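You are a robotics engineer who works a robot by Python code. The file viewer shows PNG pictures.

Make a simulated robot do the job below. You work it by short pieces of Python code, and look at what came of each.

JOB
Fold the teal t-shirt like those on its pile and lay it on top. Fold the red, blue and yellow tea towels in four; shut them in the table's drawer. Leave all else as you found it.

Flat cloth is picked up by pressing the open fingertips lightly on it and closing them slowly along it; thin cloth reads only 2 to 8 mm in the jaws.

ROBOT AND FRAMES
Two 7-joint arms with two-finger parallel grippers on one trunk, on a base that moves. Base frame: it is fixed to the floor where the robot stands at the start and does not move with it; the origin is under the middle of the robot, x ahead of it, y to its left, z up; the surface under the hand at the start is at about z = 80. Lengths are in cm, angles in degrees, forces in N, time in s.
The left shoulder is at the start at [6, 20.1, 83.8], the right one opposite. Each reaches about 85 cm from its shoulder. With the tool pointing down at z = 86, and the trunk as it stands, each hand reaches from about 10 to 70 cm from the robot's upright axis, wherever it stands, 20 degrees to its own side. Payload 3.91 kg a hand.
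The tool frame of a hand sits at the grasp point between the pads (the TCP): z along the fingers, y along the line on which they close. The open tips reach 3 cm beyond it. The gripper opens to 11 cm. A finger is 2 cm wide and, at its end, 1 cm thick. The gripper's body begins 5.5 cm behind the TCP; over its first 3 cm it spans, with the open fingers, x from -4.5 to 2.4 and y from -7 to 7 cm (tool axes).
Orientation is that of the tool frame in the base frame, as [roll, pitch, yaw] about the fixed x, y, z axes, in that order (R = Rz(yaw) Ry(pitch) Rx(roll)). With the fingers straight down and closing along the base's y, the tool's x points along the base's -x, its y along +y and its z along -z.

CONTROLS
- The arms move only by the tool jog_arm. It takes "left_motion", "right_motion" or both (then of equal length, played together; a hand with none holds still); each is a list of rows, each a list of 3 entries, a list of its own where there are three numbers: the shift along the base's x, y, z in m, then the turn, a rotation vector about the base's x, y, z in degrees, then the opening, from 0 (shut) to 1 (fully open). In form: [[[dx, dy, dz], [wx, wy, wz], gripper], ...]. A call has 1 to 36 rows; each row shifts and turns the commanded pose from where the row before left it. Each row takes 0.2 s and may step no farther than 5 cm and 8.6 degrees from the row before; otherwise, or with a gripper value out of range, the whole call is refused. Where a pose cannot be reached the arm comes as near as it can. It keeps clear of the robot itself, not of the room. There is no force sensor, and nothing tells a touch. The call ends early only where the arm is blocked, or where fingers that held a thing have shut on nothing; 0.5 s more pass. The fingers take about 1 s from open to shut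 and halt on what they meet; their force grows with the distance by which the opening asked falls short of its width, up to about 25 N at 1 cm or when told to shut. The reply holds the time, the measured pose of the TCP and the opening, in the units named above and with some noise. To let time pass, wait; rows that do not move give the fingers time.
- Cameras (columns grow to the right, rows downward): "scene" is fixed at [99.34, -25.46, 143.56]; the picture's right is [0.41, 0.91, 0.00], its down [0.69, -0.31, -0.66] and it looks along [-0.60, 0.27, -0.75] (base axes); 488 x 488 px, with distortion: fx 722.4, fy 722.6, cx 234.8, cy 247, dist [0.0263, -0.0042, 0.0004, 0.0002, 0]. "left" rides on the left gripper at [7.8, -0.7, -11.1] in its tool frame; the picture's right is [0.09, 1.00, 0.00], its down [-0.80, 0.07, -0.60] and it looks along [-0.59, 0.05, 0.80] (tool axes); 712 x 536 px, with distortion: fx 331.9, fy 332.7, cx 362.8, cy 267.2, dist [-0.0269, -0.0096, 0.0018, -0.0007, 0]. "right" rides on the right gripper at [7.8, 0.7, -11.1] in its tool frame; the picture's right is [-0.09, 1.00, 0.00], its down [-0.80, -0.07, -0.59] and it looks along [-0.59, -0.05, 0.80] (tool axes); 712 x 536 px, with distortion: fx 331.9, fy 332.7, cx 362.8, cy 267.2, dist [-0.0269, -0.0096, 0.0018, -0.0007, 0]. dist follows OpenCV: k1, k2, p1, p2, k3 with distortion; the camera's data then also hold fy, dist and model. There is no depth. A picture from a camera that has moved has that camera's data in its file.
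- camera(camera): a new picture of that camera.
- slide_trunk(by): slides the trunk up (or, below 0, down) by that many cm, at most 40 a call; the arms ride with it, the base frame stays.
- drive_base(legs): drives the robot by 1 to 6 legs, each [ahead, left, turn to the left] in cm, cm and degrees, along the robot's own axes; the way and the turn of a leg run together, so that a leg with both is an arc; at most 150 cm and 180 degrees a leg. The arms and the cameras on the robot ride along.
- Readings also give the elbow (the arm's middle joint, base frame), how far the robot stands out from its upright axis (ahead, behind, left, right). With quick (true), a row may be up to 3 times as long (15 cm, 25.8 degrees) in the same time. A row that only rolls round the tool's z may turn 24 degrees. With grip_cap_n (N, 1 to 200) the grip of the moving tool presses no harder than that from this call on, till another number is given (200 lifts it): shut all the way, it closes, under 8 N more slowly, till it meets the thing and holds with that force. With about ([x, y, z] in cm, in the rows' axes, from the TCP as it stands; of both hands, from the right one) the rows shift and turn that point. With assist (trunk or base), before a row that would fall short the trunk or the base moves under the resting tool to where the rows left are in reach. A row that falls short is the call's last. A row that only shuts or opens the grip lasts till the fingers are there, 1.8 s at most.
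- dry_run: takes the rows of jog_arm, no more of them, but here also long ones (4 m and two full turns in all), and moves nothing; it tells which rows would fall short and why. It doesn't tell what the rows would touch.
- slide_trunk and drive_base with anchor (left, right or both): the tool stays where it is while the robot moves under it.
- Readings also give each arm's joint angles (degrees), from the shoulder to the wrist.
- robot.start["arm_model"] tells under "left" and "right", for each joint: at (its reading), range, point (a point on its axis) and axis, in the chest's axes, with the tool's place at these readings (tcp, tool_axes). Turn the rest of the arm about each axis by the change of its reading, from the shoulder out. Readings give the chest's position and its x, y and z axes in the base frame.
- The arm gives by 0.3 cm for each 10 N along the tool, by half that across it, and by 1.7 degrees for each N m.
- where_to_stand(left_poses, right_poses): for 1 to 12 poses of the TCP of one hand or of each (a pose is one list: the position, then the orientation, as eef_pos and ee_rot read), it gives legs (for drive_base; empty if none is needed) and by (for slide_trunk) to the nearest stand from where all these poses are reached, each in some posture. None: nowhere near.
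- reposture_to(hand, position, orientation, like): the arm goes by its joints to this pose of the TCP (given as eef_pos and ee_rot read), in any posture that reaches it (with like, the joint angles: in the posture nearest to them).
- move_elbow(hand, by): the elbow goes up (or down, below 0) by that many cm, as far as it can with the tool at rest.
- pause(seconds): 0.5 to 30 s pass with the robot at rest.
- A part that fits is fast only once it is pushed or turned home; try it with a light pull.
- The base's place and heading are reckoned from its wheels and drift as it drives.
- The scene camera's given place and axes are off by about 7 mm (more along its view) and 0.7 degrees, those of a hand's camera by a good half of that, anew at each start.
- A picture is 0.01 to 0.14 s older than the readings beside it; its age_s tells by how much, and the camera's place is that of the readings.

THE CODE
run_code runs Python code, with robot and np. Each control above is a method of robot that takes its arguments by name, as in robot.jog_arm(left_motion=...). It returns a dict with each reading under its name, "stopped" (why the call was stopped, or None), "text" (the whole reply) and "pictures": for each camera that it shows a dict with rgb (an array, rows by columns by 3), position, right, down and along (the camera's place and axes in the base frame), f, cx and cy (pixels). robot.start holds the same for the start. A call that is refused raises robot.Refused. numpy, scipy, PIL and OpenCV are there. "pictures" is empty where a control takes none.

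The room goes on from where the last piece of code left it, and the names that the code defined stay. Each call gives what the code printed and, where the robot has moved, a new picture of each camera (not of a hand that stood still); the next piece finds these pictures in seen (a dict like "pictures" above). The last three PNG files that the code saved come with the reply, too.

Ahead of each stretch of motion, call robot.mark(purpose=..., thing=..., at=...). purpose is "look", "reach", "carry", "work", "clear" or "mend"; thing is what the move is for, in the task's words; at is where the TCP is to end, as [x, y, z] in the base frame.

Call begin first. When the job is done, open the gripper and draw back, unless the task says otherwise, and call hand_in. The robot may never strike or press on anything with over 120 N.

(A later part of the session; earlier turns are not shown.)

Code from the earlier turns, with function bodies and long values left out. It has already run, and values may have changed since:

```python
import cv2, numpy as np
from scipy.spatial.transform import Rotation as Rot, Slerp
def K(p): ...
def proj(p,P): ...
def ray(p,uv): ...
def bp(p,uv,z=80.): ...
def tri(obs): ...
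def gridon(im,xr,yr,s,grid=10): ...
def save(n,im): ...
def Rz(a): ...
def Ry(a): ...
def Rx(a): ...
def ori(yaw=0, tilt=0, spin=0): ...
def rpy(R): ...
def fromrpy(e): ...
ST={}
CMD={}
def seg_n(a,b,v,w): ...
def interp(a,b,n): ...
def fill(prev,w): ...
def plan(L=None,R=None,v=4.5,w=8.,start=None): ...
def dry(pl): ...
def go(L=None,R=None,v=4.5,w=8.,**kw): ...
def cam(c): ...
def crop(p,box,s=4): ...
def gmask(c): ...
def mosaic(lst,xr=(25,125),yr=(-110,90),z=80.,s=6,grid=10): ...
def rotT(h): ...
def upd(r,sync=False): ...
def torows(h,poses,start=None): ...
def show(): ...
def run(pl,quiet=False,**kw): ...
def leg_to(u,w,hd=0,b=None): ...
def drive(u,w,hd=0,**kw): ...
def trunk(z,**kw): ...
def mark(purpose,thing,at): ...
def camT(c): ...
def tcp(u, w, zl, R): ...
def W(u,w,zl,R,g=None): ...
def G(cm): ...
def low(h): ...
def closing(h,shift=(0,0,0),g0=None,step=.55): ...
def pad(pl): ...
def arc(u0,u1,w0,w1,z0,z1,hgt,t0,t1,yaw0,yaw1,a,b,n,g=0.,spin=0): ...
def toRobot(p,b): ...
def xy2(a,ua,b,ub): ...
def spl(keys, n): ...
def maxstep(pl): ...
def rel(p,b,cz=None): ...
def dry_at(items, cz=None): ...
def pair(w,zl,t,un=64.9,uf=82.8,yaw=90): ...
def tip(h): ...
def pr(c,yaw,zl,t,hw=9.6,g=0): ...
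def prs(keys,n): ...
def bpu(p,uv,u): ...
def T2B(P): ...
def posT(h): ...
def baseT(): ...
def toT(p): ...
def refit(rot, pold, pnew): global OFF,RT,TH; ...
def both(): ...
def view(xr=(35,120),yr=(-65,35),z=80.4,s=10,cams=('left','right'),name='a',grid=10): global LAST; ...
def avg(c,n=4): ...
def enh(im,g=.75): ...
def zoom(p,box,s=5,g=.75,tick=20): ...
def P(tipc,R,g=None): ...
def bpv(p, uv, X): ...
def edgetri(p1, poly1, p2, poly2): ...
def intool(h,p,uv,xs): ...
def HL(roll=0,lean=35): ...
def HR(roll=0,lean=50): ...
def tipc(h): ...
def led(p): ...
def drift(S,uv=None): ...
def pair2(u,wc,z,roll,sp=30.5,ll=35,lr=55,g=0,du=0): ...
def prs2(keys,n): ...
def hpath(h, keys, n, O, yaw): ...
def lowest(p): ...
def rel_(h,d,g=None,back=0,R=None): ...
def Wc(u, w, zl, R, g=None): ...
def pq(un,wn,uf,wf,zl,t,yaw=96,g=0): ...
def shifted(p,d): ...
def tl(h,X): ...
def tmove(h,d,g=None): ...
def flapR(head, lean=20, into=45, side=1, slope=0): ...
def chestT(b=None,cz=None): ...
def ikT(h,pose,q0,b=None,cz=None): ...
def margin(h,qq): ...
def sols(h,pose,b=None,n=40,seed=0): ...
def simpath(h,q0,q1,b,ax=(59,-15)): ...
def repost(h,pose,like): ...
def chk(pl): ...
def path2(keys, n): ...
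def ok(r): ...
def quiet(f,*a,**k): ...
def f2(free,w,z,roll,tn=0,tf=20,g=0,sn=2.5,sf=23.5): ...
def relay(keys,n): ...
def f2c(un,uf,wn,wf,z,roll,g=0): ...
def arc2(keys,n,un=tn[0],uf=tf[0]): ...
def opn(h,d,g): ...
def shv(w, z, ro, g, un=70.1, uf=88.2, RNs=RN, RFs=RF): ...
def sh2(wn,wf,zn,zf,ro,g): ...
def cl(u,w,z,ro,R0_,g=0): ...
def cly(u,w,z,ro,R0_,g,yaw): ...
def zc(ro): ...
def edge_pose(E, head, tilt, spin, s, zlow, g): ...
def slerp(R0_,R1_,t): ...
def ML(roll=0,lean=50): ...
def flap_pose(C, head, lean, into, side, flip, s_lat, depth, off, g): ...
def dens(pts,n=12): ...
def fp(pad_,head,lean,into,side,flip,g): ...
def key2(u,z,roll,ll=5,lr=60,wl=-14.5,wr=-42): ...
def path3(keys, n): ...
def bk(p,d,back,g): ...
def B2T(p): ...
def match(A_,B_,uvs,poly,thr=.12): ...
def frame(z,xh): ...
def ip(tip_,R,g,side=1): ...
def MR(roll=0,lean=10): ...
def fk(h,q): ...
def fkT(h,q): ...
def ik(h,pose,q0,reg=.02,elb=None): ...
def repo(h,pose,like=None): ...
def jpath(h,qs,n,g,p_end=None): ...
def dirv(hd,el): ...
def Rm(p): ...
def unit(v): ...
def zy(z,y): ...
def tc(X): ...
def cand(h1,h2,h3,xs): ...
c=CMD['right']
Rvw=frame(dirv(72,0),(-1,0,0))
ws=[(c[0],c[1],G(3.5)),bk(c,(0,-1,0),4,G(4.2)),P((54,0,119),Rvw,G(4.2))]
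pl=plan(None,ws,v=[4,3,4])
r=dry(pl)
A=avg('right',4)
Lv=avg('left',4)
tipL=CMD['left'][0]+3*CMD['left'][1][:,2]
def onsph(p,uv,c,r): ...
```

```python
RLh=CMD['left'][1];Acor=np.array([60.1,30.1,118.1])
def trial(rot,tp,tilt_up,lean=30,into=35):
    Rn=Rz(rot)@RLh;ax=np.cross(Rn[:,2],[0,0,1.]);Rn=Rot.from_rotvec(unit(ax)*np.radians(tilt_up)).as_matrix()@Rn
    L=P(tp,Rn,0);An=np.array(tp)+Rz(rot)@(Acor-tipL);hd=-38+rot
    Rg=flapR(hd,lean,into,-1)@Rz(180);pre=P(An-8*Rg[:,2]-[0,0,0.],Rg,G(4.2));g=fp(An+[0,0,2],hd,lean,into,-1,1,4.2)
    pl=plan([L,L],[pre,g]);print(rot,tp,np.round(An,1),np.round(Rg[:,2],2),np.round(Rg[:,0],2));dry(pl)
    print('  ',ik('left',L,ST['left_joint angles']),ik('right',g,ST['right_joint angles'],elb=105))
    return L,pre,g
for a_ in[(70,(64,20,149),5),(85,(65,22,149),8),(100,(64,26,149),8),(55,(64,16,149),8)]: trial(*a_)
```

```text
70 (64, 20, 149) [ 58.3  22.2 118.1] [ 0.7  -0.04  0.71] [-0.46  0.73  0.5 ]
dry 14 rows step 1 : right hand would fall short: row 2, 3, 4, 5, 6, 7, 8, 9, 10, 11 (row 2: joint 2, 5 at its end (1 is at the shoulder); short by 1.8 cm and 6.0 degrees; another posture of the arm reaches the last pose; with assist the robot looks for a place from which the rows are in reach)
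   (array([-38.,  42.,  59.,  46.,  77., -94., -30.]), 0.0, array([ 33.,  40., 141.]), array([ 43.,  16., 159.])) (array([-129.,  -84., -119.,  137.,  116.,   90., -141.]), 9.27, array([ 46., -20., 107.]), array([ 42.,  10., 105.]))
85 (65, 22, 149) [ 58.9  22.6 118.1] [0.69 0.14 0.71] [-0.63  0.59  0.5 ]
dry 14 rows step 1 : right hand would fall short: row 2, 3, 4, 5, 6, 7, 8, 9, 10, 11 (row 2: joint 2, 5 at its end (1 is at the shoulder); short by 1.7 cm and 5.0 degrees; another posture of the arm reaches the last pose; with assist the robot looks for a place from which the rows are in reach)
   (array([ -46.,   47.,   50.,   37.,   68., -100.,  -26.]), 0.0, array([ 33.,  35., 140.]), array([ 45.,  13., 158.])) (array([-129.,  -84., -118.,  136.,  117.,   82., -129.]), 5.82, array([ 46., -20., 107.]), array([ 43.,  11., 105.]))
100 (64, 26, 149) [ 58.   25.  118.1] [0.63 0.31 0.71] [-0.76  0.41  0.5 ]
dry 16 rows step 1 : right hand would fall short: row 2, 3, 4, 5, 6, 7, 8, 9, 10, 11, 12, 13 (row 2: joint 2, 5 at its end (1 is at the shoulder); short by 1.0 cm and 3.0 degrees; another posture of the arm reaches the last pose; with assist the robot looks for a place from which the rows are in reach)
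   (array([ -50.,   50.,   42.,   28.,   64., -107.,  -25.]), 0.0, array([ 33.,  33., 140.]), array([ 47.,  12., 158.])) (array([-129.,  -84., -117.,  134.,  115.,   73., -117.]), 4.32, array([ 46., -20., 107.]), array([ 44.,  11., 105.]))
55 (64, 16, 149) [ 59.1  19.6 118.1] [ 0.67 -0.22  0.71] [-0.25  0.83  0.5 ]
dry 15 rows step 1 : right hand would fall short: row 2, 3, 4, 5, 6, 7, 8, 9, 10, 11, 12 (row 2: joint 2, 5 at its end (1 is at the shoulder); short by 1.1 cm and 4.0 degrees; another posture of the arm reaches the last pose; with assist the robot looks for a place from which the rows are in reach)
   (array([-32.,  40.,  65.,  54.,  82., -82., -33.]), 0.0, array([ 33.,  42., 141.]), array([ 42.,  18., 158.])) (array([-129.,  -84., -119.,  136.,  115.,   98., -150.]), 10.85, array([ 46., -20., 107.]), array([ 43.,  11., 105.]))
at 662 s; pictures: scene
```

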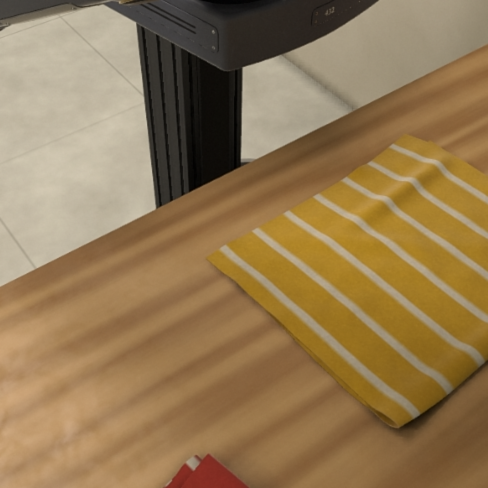

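```python
Lh=P((68,11,149),frame(dirv(-25,-24),(0,0,1)),0);print(np.round(Lh[1],2),ik('left',Lh,ST['left_joint angles']))
An=np.array([62,10,118.])
for hd,lean,into in[(62,30,35),(40,30,35),(80,35,35)]:
    Rg=flapR(hd,lean,into,-1)@Rz(180);pre=P(An-8*Rg[:,2],Rg,G(4.2));g=fp(An+[0,0,2],hd,lean,into,-1,1,4.2)
    for vh,ve,vz in[(40,0,117),(40,15,113),(30,-10,118),(50,30,112)]:
        V=P((55,-3,vz),frame(dirv(vh,ve),(-1,.5,.2)),G(4.2))
        print(hd,vh,ve,end=' ');r=quiet(dry,plan([Lh,Lh,Lh],[V,pre,g]));print(r['text'][:130])
```

```text
[[ 0.37 -0.42  0.83]
 [-0.17 -0.91 -0.39]
 [ 0.91 -0.   -0.41]] (array([-32.,  46.,  65.,  40.,  97., -69.,  26.]), 0.0, array([ 35.,  41., 139.]), array([ 49.,  20., 159.]))
62 40 0 right hand would fall short: row 15, 16, 17, 18, 19, 20 (row 15: joint 2, 5 at its end (1 is at the shoulder); short by 1.0 cm and
62 40 15 right hand would fall short: row 5, 6, 7, 8, 10, 12, 14, 15, 16, 17, 18 (row 5: joint 2, 5 at its end (1 is at the shoulder); shor
62 30 -10 every row is in reach
62 50 30 right hand would fall short: row 3, 4, 5, 6, 7, 8, 9, 10, 11, 12, 13, 14, 15, 16, 17 (row 3: joint 2, 5 at its end (1 is at the sh
40 40 0 right hand would fall short: row 15, 16, 17, 18, 19, 20, 21 (row 15: joint 2, 5 at its end (1 is at the shoulder); short by 0.5 cm
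40 40 15 right hand would fall short: row 5, 6, 7, 8, 10, 12, 14, 15, 16, 17, 18, 19 (row 5: joint 2, 5 at its end (1 is at the shoulder); 
40 30 -10 every row is in reach
40 50 30 right hand would fall short: row 3, 4, 5, 6, 7, 8, 9, 10, 11, 12, 13, 14, 15, 16, 17, 18 (row 3: joint 2, 5 at its end (1 is at th
80 40 0 right hand would fall short: row 15, 16, 17, 18, 19, 20, 21 (row 15: joint 2, 5 at its end (1 is at the shoulder); short by 0.4 cm
80 40 15 right hand would fall short: row 5, 6, 7, 8, 10, 12, 14, 15, 16, 17, 18, 19 (row 5: joint 2, 5 at its end (1 is at the shoulder); 
80 30 -10 right hand would fall short: row 17, 18, 19, 20, 21, 22 (row 17: joint 2 at its end (1 is at the shoulder); short by 0.5 cm and 3.
80 50 30 right hand would fall short: row 3, 4, 5, 6, 7, 8, 9, 10, 11, 12, 13, 14, 15, 16, 17, 18 (row 3: joint 2, 5 at its end (1 is at th
at 662 s; pictures: scene
```

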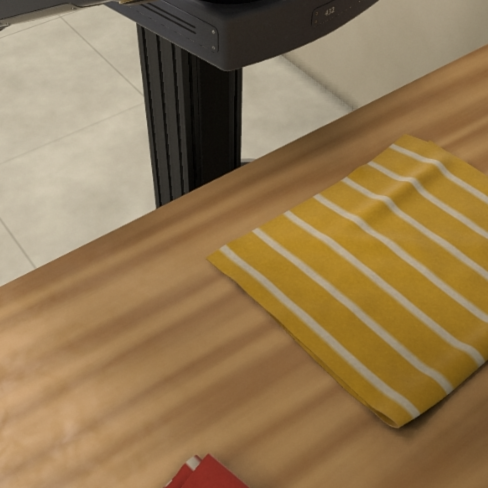

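```python
V=P((54,-3,118),frame(dirv(32,-10),(-1,.5,.2)),G(4.2))
pl=plan([Lh],[V],v=2,w=6);r=dry(pl)
if ok(r):
    mark('reach','blue tea towel',V[0]);run(pl);robot.pause(seconds=2)
    A=avg('right',3);Lv=avg('left',3);save('a',enh(A['rgb'],.7));save('b',enh(Lv['rgb'],.7))
```

```text
dry 18 rows step 1 : every row is in reach
left [ 65.58  12.11 150.17] z [ 0.83 -0.39 -0.4 ] y [-0.42 -0.91  0.  ] open 0.21 q [-35.0, 42.1, 51.6, 41.0, 108.1, -64.8, 26.1]
right [ 51.44  -4.65 118.42] z [ 0.83  0.53 -0.17] y [0.2  0.   0.98] open 4.23 q [-48.6, -63.4, -55.6, 138.1, 142.1, -17.4, -113.4]
t 665.9 baseT [12.12 20.18  9.7 ] chest z 112.61 stopped None
left err [ 0.06 -0.05 -0.05] 0.2
right err [-0.06 -0.08 -0.1 ] 0.4
at 672 s; pictures: scene, right, left, a.png, b.png
```

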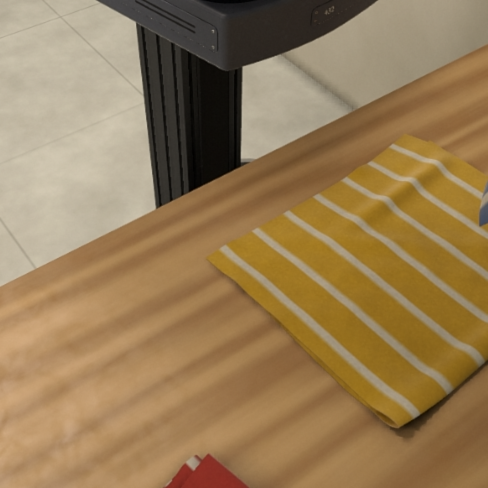

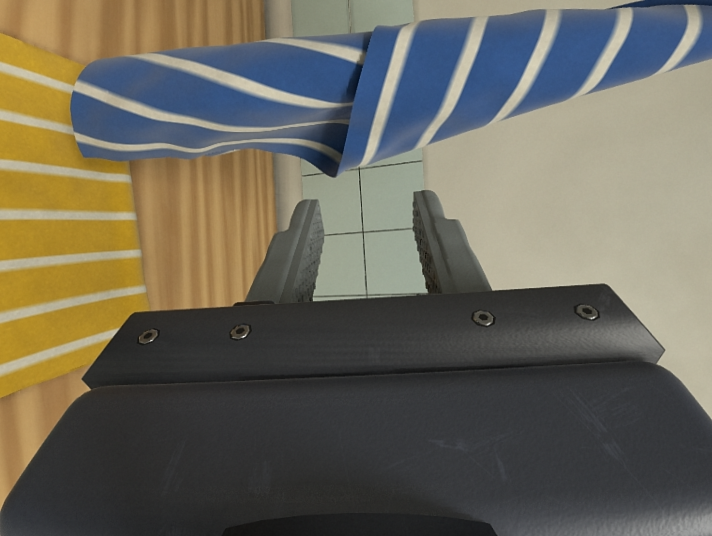

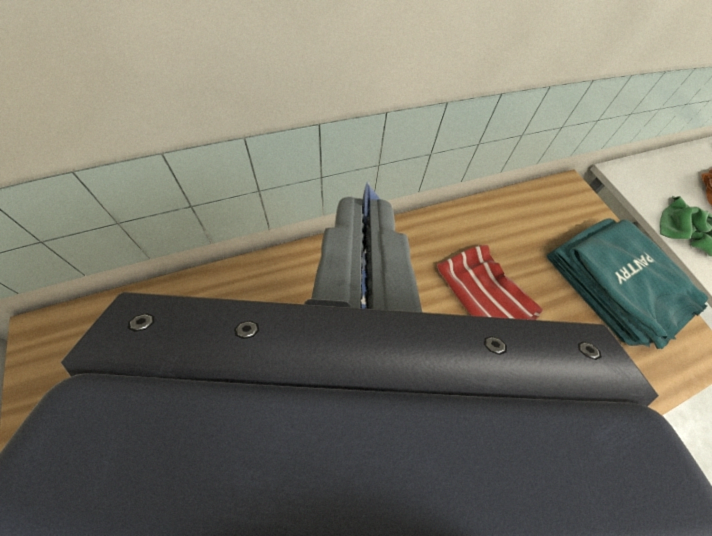

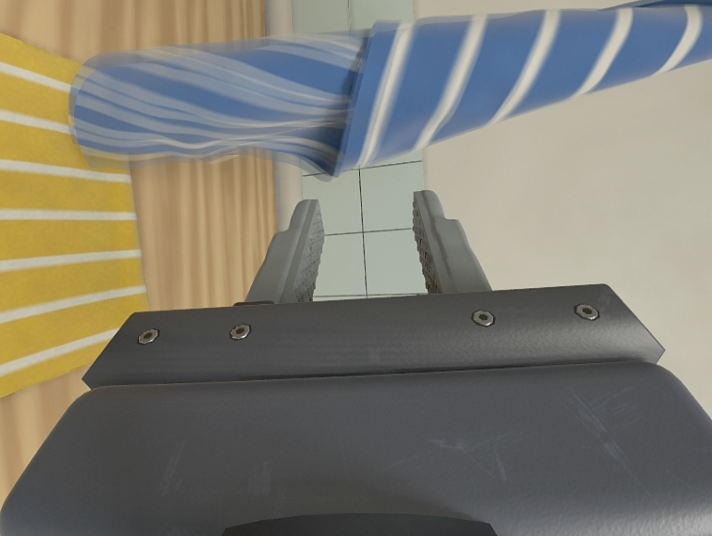

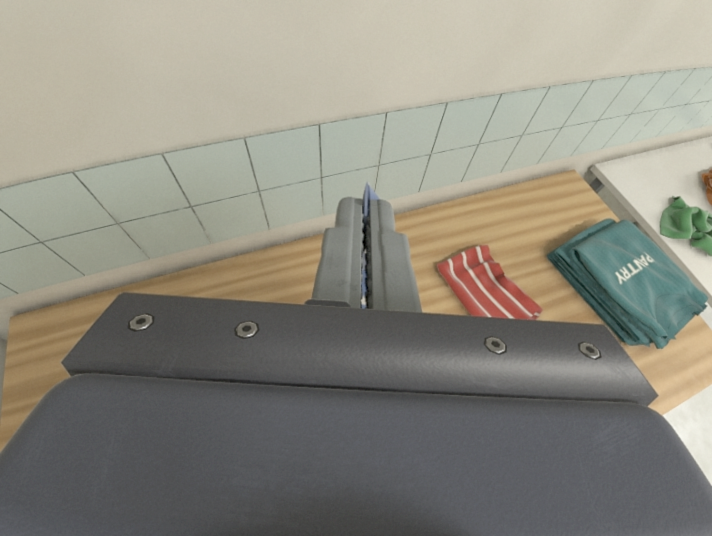

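```python
ims=[]
for i in range(5):
    robot.pause(seconds=1);p_=camT('right');ims.append(enh(p_['rgb'][0:200],.7))
save('a',np.vstack(ims));A=avg('right',3)
save('b',zoom(A,(300,0,712,200),3,g=.6))
```

```text
at 678 s; pictures: scene, a.png, b.png
```

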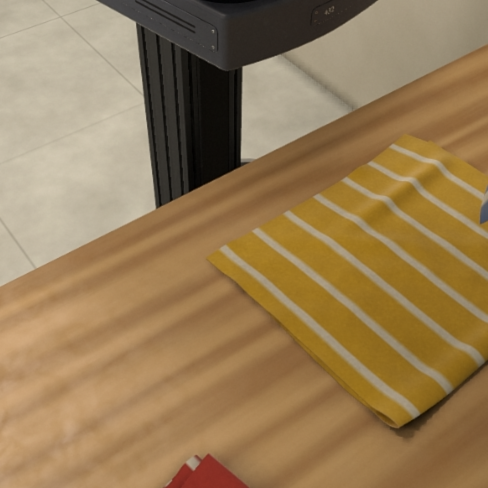

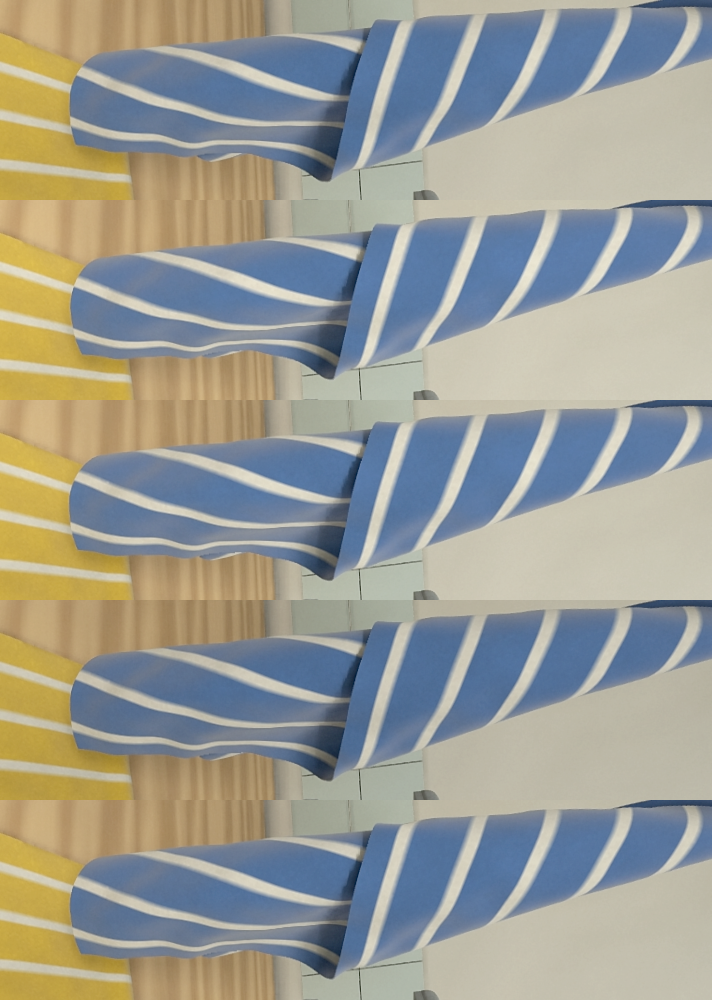

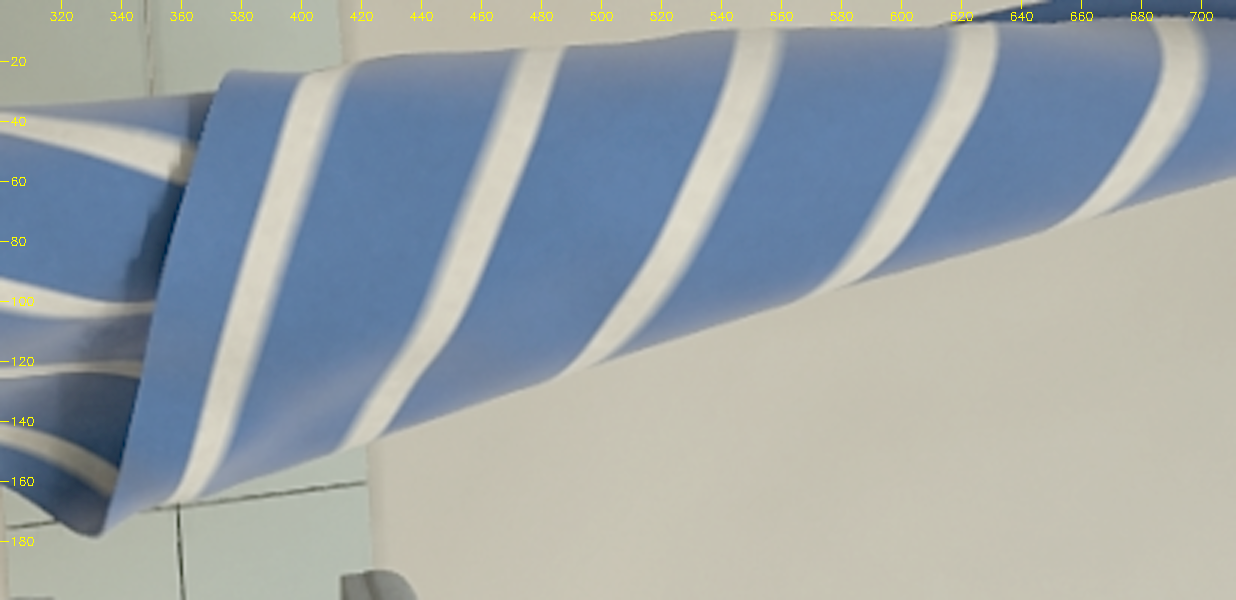

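```python
for hl,tp in[(-115,(48,22,149)),(-125,(46,22,149)),(-105,(50,22,149))]:
    Lm=P((58,15,149),frame(dirv((hl-25)/2,-24),(0,0,1)),0);Ln=P(tp,frame(dirv(hl,-24),(0,0,1)),0)
    Vm=P((53,-3,117),frame(dirv(58,-5),(-.6,.4,.8)),G(4.2));V=P((53,1,116),frame(dirv(88,12),(0,0,1)),G(4.2))
    g=P((52,20,120),frame(dirv(92,32),(0,0,1)),G(4.2))
    print(hl);dry(plan([Lm,Ln,Ln],[Vm,V,g]));print(ik('left',Ln,ST['left_joint angles'],elb=135))
```

```text
-115
dry 18 rows step 1 : right hand would fall short: row 11, 12, 13, 14, 15, 16, 17, 18 (row 11: joint 2, 5 at its end (1 is at the shoulder); short by 0.6 cm and 8.0 degrees; another posture of the arm reaches the last pose; with assist the robot looks for a place from which the rows are in reach)
(array([  -8.,   49.,   96.,   31.,  164., -109.,  -43.]), 0.0, array([ 39.,  49., 135.]), array([ 57.,  41., 159.]))
-125
dry 19 rows step 1 : left hand would fall short: row 14 (row 14: joint 5, 6 at its end (1 is at the shoulder); short by 0.6 cm and 3.0 degrees; no clear posture reaches the last pose from here; it does with the base 10.0 cm ahead and 0.0 to the left; it does with the tool turned by [-3.0, -6.0, 14.0] degrees about the base axes; with assist the robot looks for a place from which the rows are in reach)
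right hand would fall short: row 12, 13, 14, 15, 16, 17, 18, 19 (row 12: joint 2, 5 at its end (1 is at the shoulder); short by 0.6 cm and 8.0 degrees; another posture of the arm reaches the last pose; with assist the robot looks for a place from which the rows are in reach)
(array([ -12.,   52.,  100.,   28.,  164., -115.,  -44.]), 0.48, array([ 40.,  47., 134.]), array([ 58.,  40., 158.]))
-105
dry 18 rows step 1 : right hand would fall short: row 11, 12, 13, 14, 15, 16, 17, 18 (row 11: joint 2, 5 at its end (1 is at the shoulder); short by 0.6 cm and 8.0 degrees; another posture of the arm reaches the last pose; with assist the robot looks for a place from which the rows are in reach)
(array([  -3.,   47.,   96.,   37.,  161., -101.,  -40.]), 0.0, array([ 38.,  52., 135.]), array([ 56.,  43., 159.]))
at 678 s; pictures: scene
```

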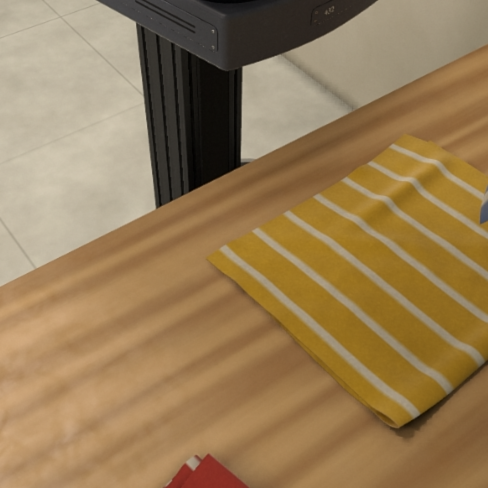

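```python
Lm=P((58,15,149),frame(dirv(-68,-24),(0,0,1)),0);Ln=P((48,22,149),frame(dirv(-113,-24),(0,0,1)),0)
for el,hd in[(0,85),(-5,85),(5,85),(0,100)]:
    Vm=P((53,-3,119),frame(dirv(58,-8),(-.6,.4,.8)),G(4.2));V=P((53,2,120),frame(dirv(hd-5,el-3),(0,0,1)),G(4.2))
    g=P((52,20,120),frame(dirv(hd,el),(0,0,1)),G(4.2))
    print(el,hd);dry(plan([Lm,Ln,Ln],[Vm,V,g]));print(ik('right',g,ST['right_joint angles'],elb=108))
```

```text
0 85
dry 16 rows step 1 : every row is in reach
(array([-107.,  -78.,  -74.,  125.,  147.,  -32.,  -46.]), 0.0, array([ 36., -29., 108.]), array([ 50.,  -3., 120.]))
-5 85
dry 16 rows step 1 : every row is in reach
(array([-109.,  -78.,  -70.,  124.,  138.,  -38.,  -35.]), 0.0, array([ 37., -28., 108.]), array([ 50.,  -3., 122.]))
5 85
dry 16 rows step 1 : every row is in reach
(array([-105.,  -78.,  -78.,  126.,  159.,  -28.,  -60.]), 0.0, array([ 35., -29., 108.]), array([ 50.,  -3., 118.]))
0 100
dry 18 rows step 1 : every row is in reach
(array([-114.,  -79.,  -77.,  113.,  161.,  -49.,  -60.]), 0.0, array([ 39., -27., 108.]), array([ 56.,  -3., 120.]))
at 678 s; pictures: scene
```

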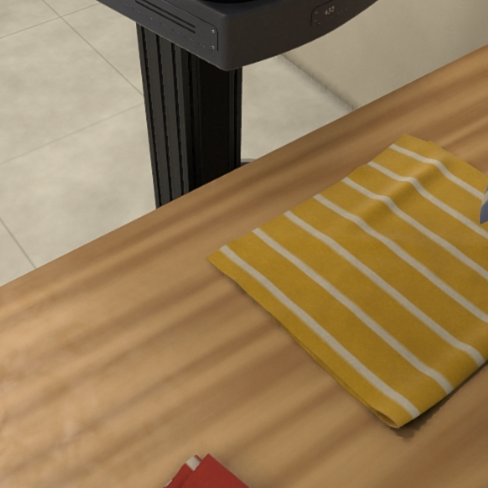

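```python
Vm=P((53,-3,119),frame(dirv(58,-8),(-.6,.4,.8)),G(4.2));V=P((53,2,120),frame(dirv(85,-3),(0,0,1)),G(4.2))
pl=plan([Lm,Ln],[Vm,V],v=2,w=5);r=dry(pl)
if ok(r):
    mark('reach','blue tea towel',V[0]);run(pl);robot.pause(seconds=5)
    A=avg('right',2);save('a',zoom(A,(200,0,520,320),3,g=.6))
```

```text
dry 20 rows step 1 : every row is in reach
left [ 49.2   24.44 150.22] z [-0.35 -0.84 -0.41] y [-0.92  0.39  0.  ] open 0.21 q [-7.8, 52.8, 110.8, 33.5, 149.5, -108.5, -36.9]
right [ 52.7   -1.07 120.04] z [ 0.09  0.99 -0.05] y [ 1.   -0.09  0.  ] open 4.23 q [-86.2, -78.3, -64.4, 107.7, 164.3, -67.5, -61.0]
t 683.0 baseT [12.12 20.18  9.7 ] chest z 112.56 stopped None
left err [ 0.13 -0.08 -0.  ] 0.3
right err [-0.04 -0.09 -0.12] 0.3
at 689 s; pictures: scene, right, left, a.png
```

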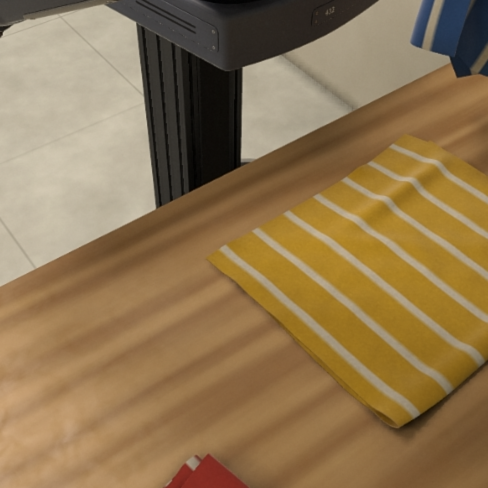

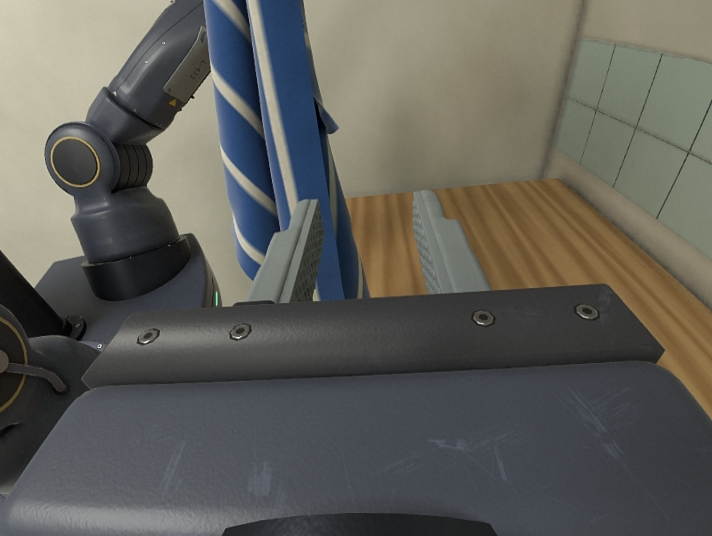

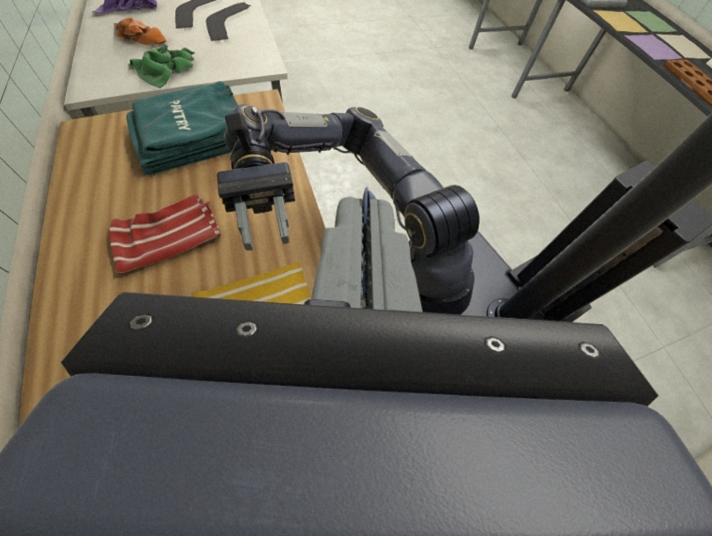

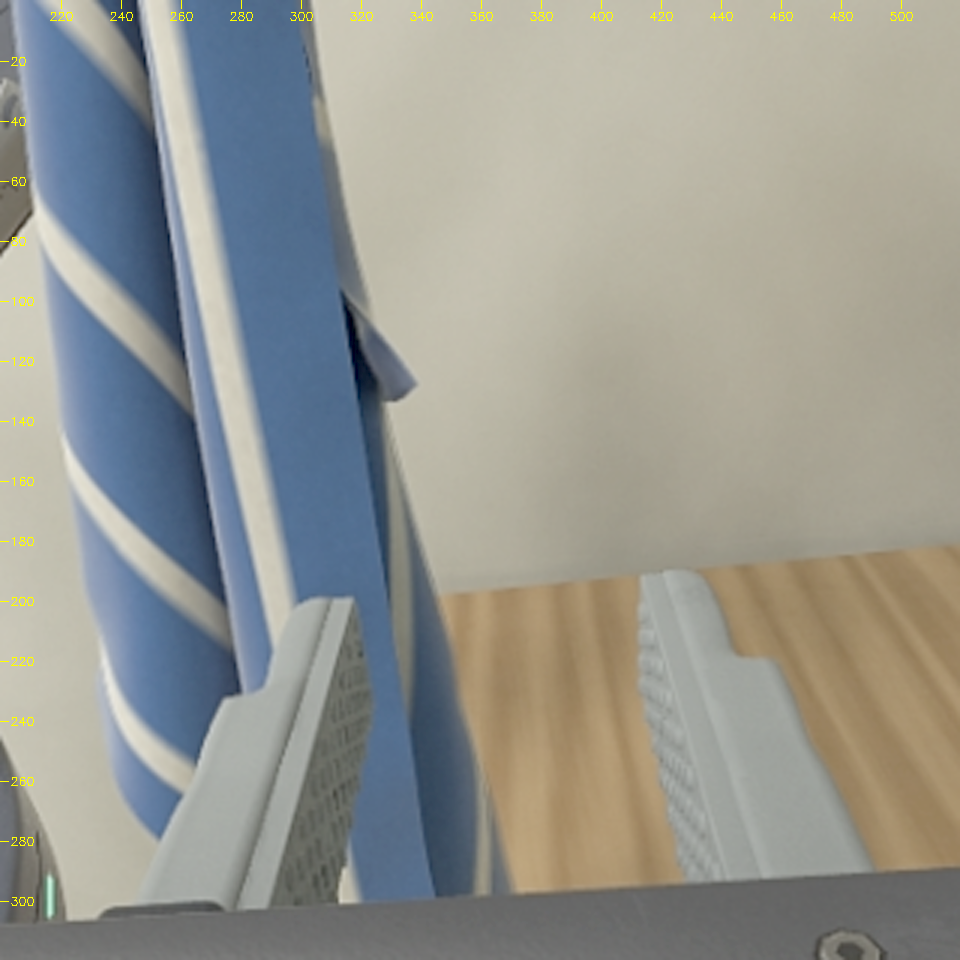

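```python
Ln2=P((48,22,149),Ln[1]@Rz(-42),0)
pl=plan([Ln2],None,v=2,w=4);r=dry(pl)
if ok(r):
    mark('work','blue tea towel',Ln2[0]);run(pl);robot.pause(seconds=4)
    A=avg('right',2);save('a',zoom(A,(200,0,520,320),3,g=.6))
```

```text
dry 11 rows step 1 : every row is in reach
left [ 49.16  24.39 150.17] z [-0.36 -0.84 -0.41] y [-0.79  0.04  0.61] open 0.21 q [-7.5, 52.7, 109.8, 33.8, 150.8, -108.3, 4.5]
right [ 52.72  -1.07 120.04] z [ 0.09  0.99 -0.05] y [ 1.   -0.09  0.  ] open 4.23 q [-86.1, -78.4, -64.5, 107.7, 164.2, -67.5, -61.1]
t 691.9 baseT [12.12 20.18  9.7 ] chest z 112.65 stopped None
left err [ 0.09 -0.14 -0.05] 0.4
at 696 s; pictures: scene, left, a.png
```

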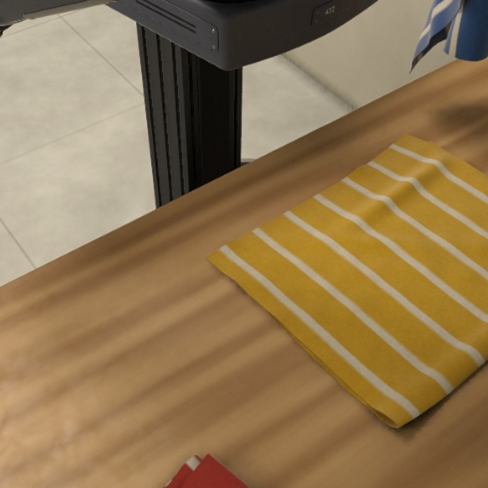

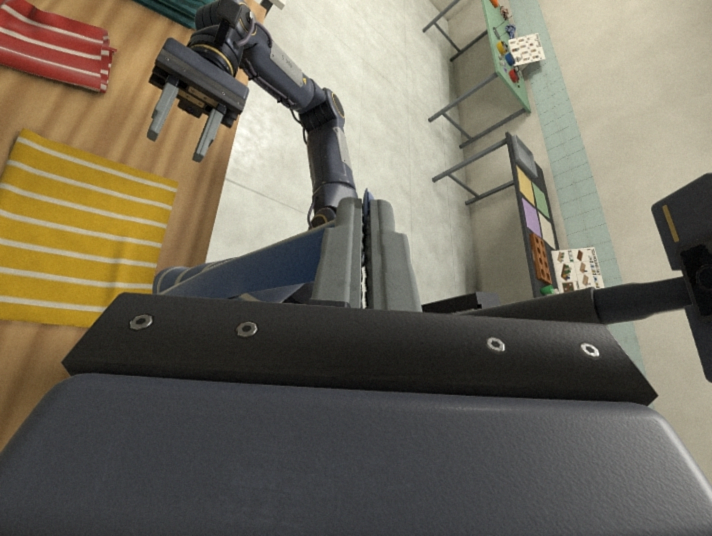

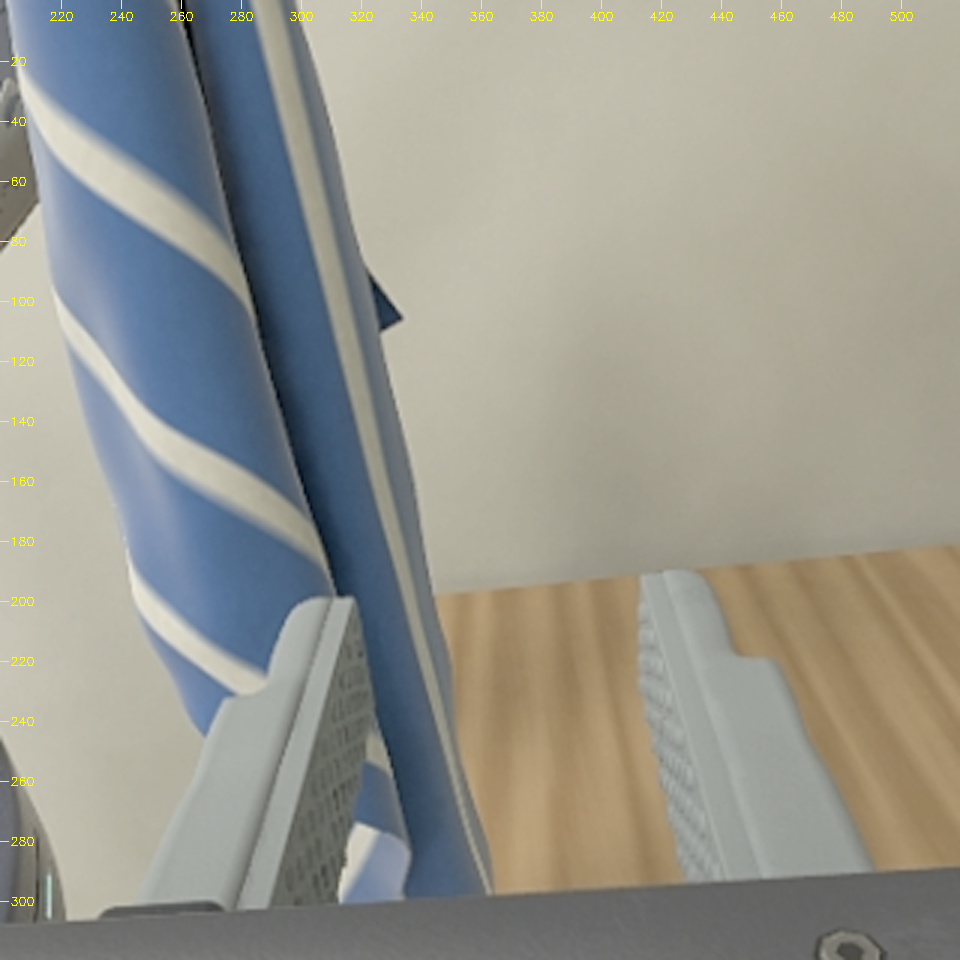

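```python
for hl,tp in[(-120,(45,21,149)),(-125,(44,22,148)),(-130,(43,23,148))]:
  for ev in(-24,-18):
    Ln3=P(tp,frame(dirv(hl,ev),(0,0,1))@Rz(5),0)
    print(hl,ev,quiet(dry,plan([Ln3],None))['text'][:100],ik('left',Ln3,ST['left_joint angles'],elb=135)[:2])
for hd in(120,135,150):
  for el in(-5,-15):
    a_=dirv(hd,el);c_=np.array([50,21,119.]);Rg=frame(a_,(0,0,1))
    print(hd,el,quiet(dry,plan(None,[P(c_-12*a_,Rg,G(4.2)),P(c_+3*a_,Rg,G(4.2))]))['text'][:130],ik('right',P(c_-12*a_,Rg),ST['right_joint angles'],elb=108)[:3])
```

```text
-120 -24 every row is in reach (array([  -7.,   50.,  101.,   37.,  164., -108.,  -46.]), 0.0)
-120 -18 every row is in reach (array([  -2.,   54.,  107.,   44.,  164., -101.,  -44.]), 0.01)
-125 -24 every row is in reach (array([  -6.,   53.,  105.,   38.,  164., -110.,  -46.]), 0.01)
-125 -18 every row is in reach (array([  -2.,   57.,  111.,   45.,  164., -104.,  -44.]), 0.01)
-130 -24 every row is in reach (array([  -8.,   54.,  108.,   37.,  164., -115.,  -46.]), 0.01)
-130 -18 every row is in reach (array([  -4.,   58.,  114.,   43.,  164., -108.,  -43.]), 0.02)
120 -5 every row is in reach (array([-122.,  -81.,  -72.,   83.,  163.,  -92.,  -63.]), 0.0, array([ 44., -23., 108.]))
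120 -15 every row is in reach (array([-129.,  -82.,  -61.,   81.,  151.,  -99.,  -52.]), 0.0, array([ 46., -21., 108.]))
135 -5 right hand would fall short: row 7 (row 7: joint 1, 2, 5 at its end (1 is at the shoulder); short by 2.0 cm and 7.0 degrees; anoth (array([-129.,  -82.,  -75.,   76.,  164., -102.,  -67.]), 4.13, array([ 46., -21., 108.]))
135 -15 right hand would fall short: row 6, 7 (row 6: joint 1, 5 at its end (1 is at the shoulder); short by 0.6 cm and 2.0 degrees; anoth (array([-129.,  -73.,  -77.,   77.,  164., -102.,  -69.]), 4.95, array([ 46., -22., 113.]))
150 -5 right hand would fall short: row 7, 8, 9 (row 7: joint 1, 2, 5 at its end (1 is at the shoulder); short by 2.0 cm and 7.0 degrees; (array([-129.,  -84.,  -77.,   78.,  164., -105.,  -70.]), 11.31, array([ 46., -20., 107.]))
150 -15 right hand would fall short: row 6, 7, 8, 9 (row 6: joint 1, 5 at its end (1 is at the shoulder); short by 0.5 cm and 2.0 degrees; (array([-129.,  -75.,  -79.,   79.,  164., -106.,  -74.]), 11.89, array([ 46., -22., 112.]))
at 696 s; pictures: scene
```

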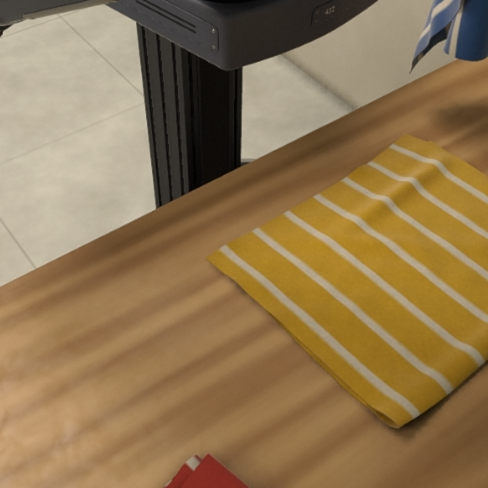

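```python
for hl,tp,ev in[(-135,(44,15,148),-18),(-140,(44,14,148),-15),(-145,(44,13,148),-15),(-150,(43,13,148),-12)]:
    Ln3=P(tp,frame(dirv(hl,ev),(0,0,1))@Rz(5),0)
    for hd in(115,125):
        a_=dirv(hd,-8);c_=np.array([tp[0]+5,tp[1]-2,118.5]);Rg=frame(a_,(0,0,1))
        print(hl,hd,quiet(dry,plan([Ln3,Ln3],[P(c_-12*a_,Rg,G(4.2)),P(c_+3*a_,Rg,G(4.2))]))['text'][:130],ik('left',Ln3,ST['left_joint angles'],elb=135)[:2])
```

```text
-135 115 every row is in reach (array([ -21.,   59.,  103.,   28.,  164., -112.,  -50.]), 0.01)
-135 125 every row is in reach (array([ -21.,   59.,  103.,   28.,  164., -112.,  -50.]), 0.01)
-140 115 every row is in reach (array([ -25.,   62.,  104.,   22.,  164., -115.,  -52.]), 0.05)
-140 125 every row is in reach (array([ -25.,   62.,  104.,   22.,  164., -115.,  -52.]), 0.05)
-145 115 left hand would fall short: row 8, 9 (row 8: joint 5, 6 at its end (1 is at the shoulder); short by 1.1 cm and 7.0 degrees; no cle (array([ -26.,   64.,  106.,   23.,  164., -115.,  -52.]), 1.44)
-145 125 left hand would fall short: row 8, 9 (row 8: joint 5, 6 at its end (1 is at the shoulder); short by 1.1 cm and 7.0 degrees; no cle (array([ -26.,   64.,  106.,   23.,  164., -115.,  -52.]), 1.44)
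-150 115 left hand would fall short: row 8, 9 (row 8: joint 6 at its end (1 is at the shoulder); short by 1.2 cm and 7.0 degrees; no clear  (array([ -27.,   67.,  111.,   25.,  164., -115.,  -51.]), 1.52)
-150 125 left hand would fall short: row 8, 9 (row 8: joint 6 at its end (1 is at the shoulder); short by 1.2 cm and 7.0 degrees; no clear  (array([ -27.,   67.,  111.,   25.,  164., -115.,  -51.]), 1.52)
at 696 s; pictures: scene
```

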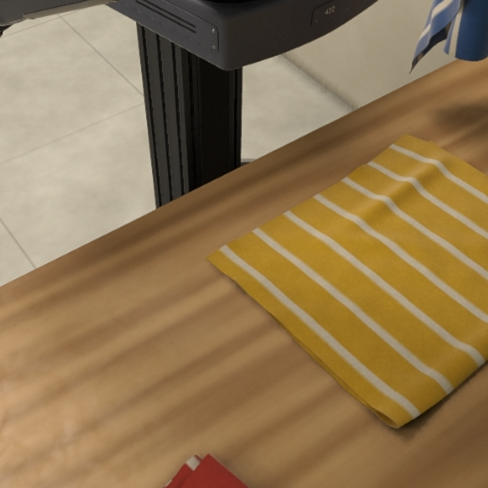

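```python
Ln3=P((44,15,148),frame(dirv(-136,-19),(0,0,1))@Rz(4),0)
V=P((55,0,119.5),frame(dirv(113,-8),(0,0,1)),G(4.2))
pl=plan([Ln3],[V],v=2,w=4);r=dry(pl)
if ok(r):
    mark('reach','blue tea towel',V[0]);run(pl);robot.pause(seconds=5)
    A=avg('right',2);save('a',zoom(A,(200,0,520,320),3,g=.6))
```

```text
dry 15 rows step 1 : every row is in reach
left [ 46.16  16.9  149.04] z [-0.68 -0.66 -0.32] y [-0.68  0.73 -0.06] open 0.21 q [-23.3, 59.0, 102.3, 23.8, 162.8, -114.7, -49.5]
right [ 56.06  -2.87 119.75] z [-0.39  0.91 -0.13] y [ 0.92  0.39 -0.  ] open 4.23 q [-108.6, -77.9, -67.4, 80.8, 164.6, -101.8, -63.8]
t 699.8 baseT [12.12 20.18  9.7 ] chest z 112.55 stopped None
left err [ 0.12 -0.07  0.06] 0.4
right err [-0.1  -0.14 -0.17] 0.5
at 705 s; pictures: scene, right, left, a.png
```

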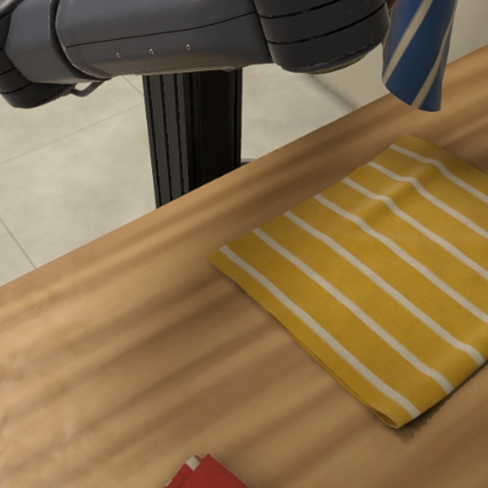

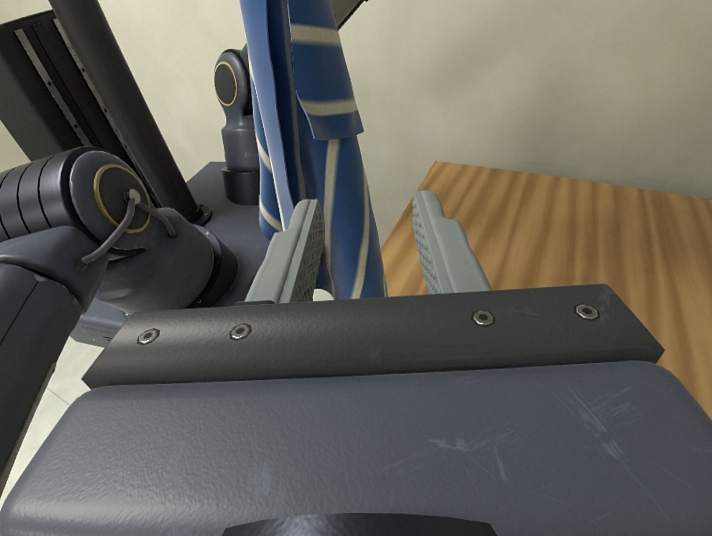

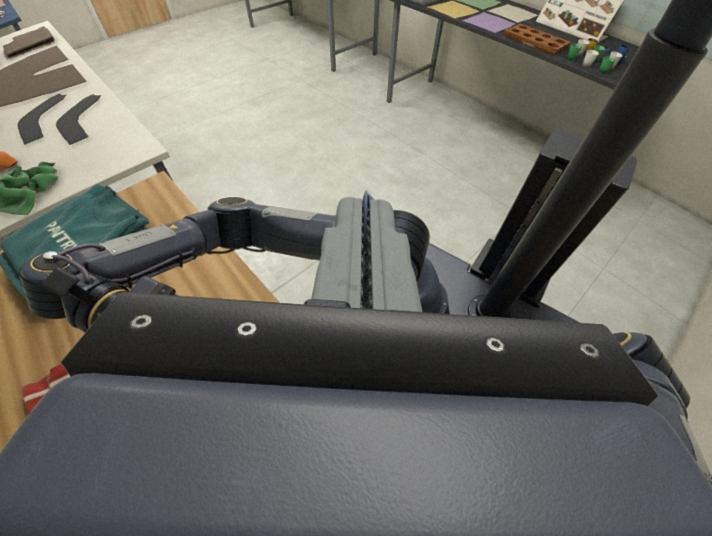

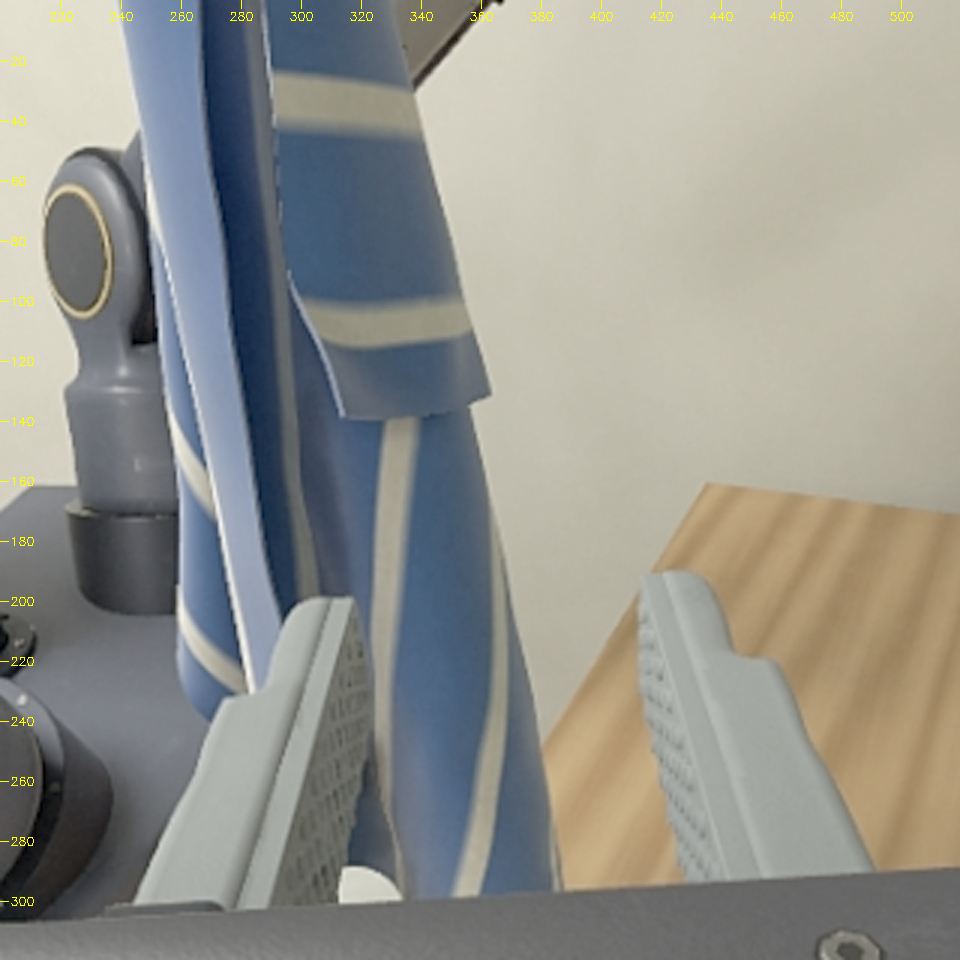

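```python
tipL=CMD['left'][0]+3*CMD['left'][1][:,2]
for uv in[(314,139),(340,138),(363,131),(297,92),(291,30)]:
    d_=ray(A,[uv])[0];print(uv,[(t_,np.round(A['position']+t_*d_,1).tolist(),round(float(np.linalg.norm(A['position']+t_*d_-tipL)),1)) for t_ in(27,30,33,36)])
```

```text
(314, 139) [(27, [47.0, 9.3, 119.0], 29.7), (30, [45.5, 11.6, 117.9], 30.3), (33, [43.9, 13.9, 116.8], 31.2), (36, [42.4, 16.3, 115.7], 32.4)]
(340, 138) [(27, [48.7, 10.2, 118.8], 29.9), (30, [47.4, 12.6, 117.7], 30.6), (33, [46.0, 15.1, 116.6], 31.5), (36, [44.7, 17.5, 115.4], 32.7)]
(363, 131) [(27, [50.3, 11.1, 119.1], 29.8), (30, [49.1, 13.6, 118.0], 30.4), (33, [47.9, 16.2, 116.9], 31.4), (36, [46.8, 18.7, 115.8], 32.5)]
(297, 92) [(27, [46.0, 9.8, 122.2], 26.4), (30, [44.3, 12.2, 121.4], 26.7), (33, [42.7, 14.6, 120.6], 27.4), (36, [41.1, 17.0, 119.9], 28.3)]
(291, 30) [(27, [45.9, 10.7, 125.8], 22.7), (30, [44.3, 13.1, 125.5], 22.6), (33, [42.7, 15.6, 125.1], 23.0), (36, [41.0, 18.1, 124.7], 23.7)]
at 705 s; pictures: none, as the robot has not moved
```

```python
V2=P((46.5,4,119.3),frame(dirv(88,-2),(0,0,1)),G(4.2))
pl=plan(None,[V2],v=2.5);r=dry(pl)
if ok(r):
    run(pl);B_=avg('right',3);save('a',zoom(B_,(220,0,520,300),3,g=.6))
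```

```text
dry 5 rows step 1 : every row is in reach
left [ 46.25  16.88 148.94] z [-0.68 -0.66 -0.32] y [-0.68  0.73 -0.06] open 0.21 q [-23.5, 59.1, 102.3, 23.3, 162.5, -115.0, -49.5]
right [ 46.34   0.91 119.29] z [ 0.04  1.   -0.03] y [ 1.   -0.04 -0.  ] open 4.23 q [-80.4, -83.6, -59.9, 119.2, 164.1, -67.0, -56.4]
t 706.9 baseT [12.12 20.18  9.7 ] chest z 112.49 stopped None
right err [-0.06 -0.09 -0.11] 0.1
at 708 s; pictures: scene, right, a.png
```

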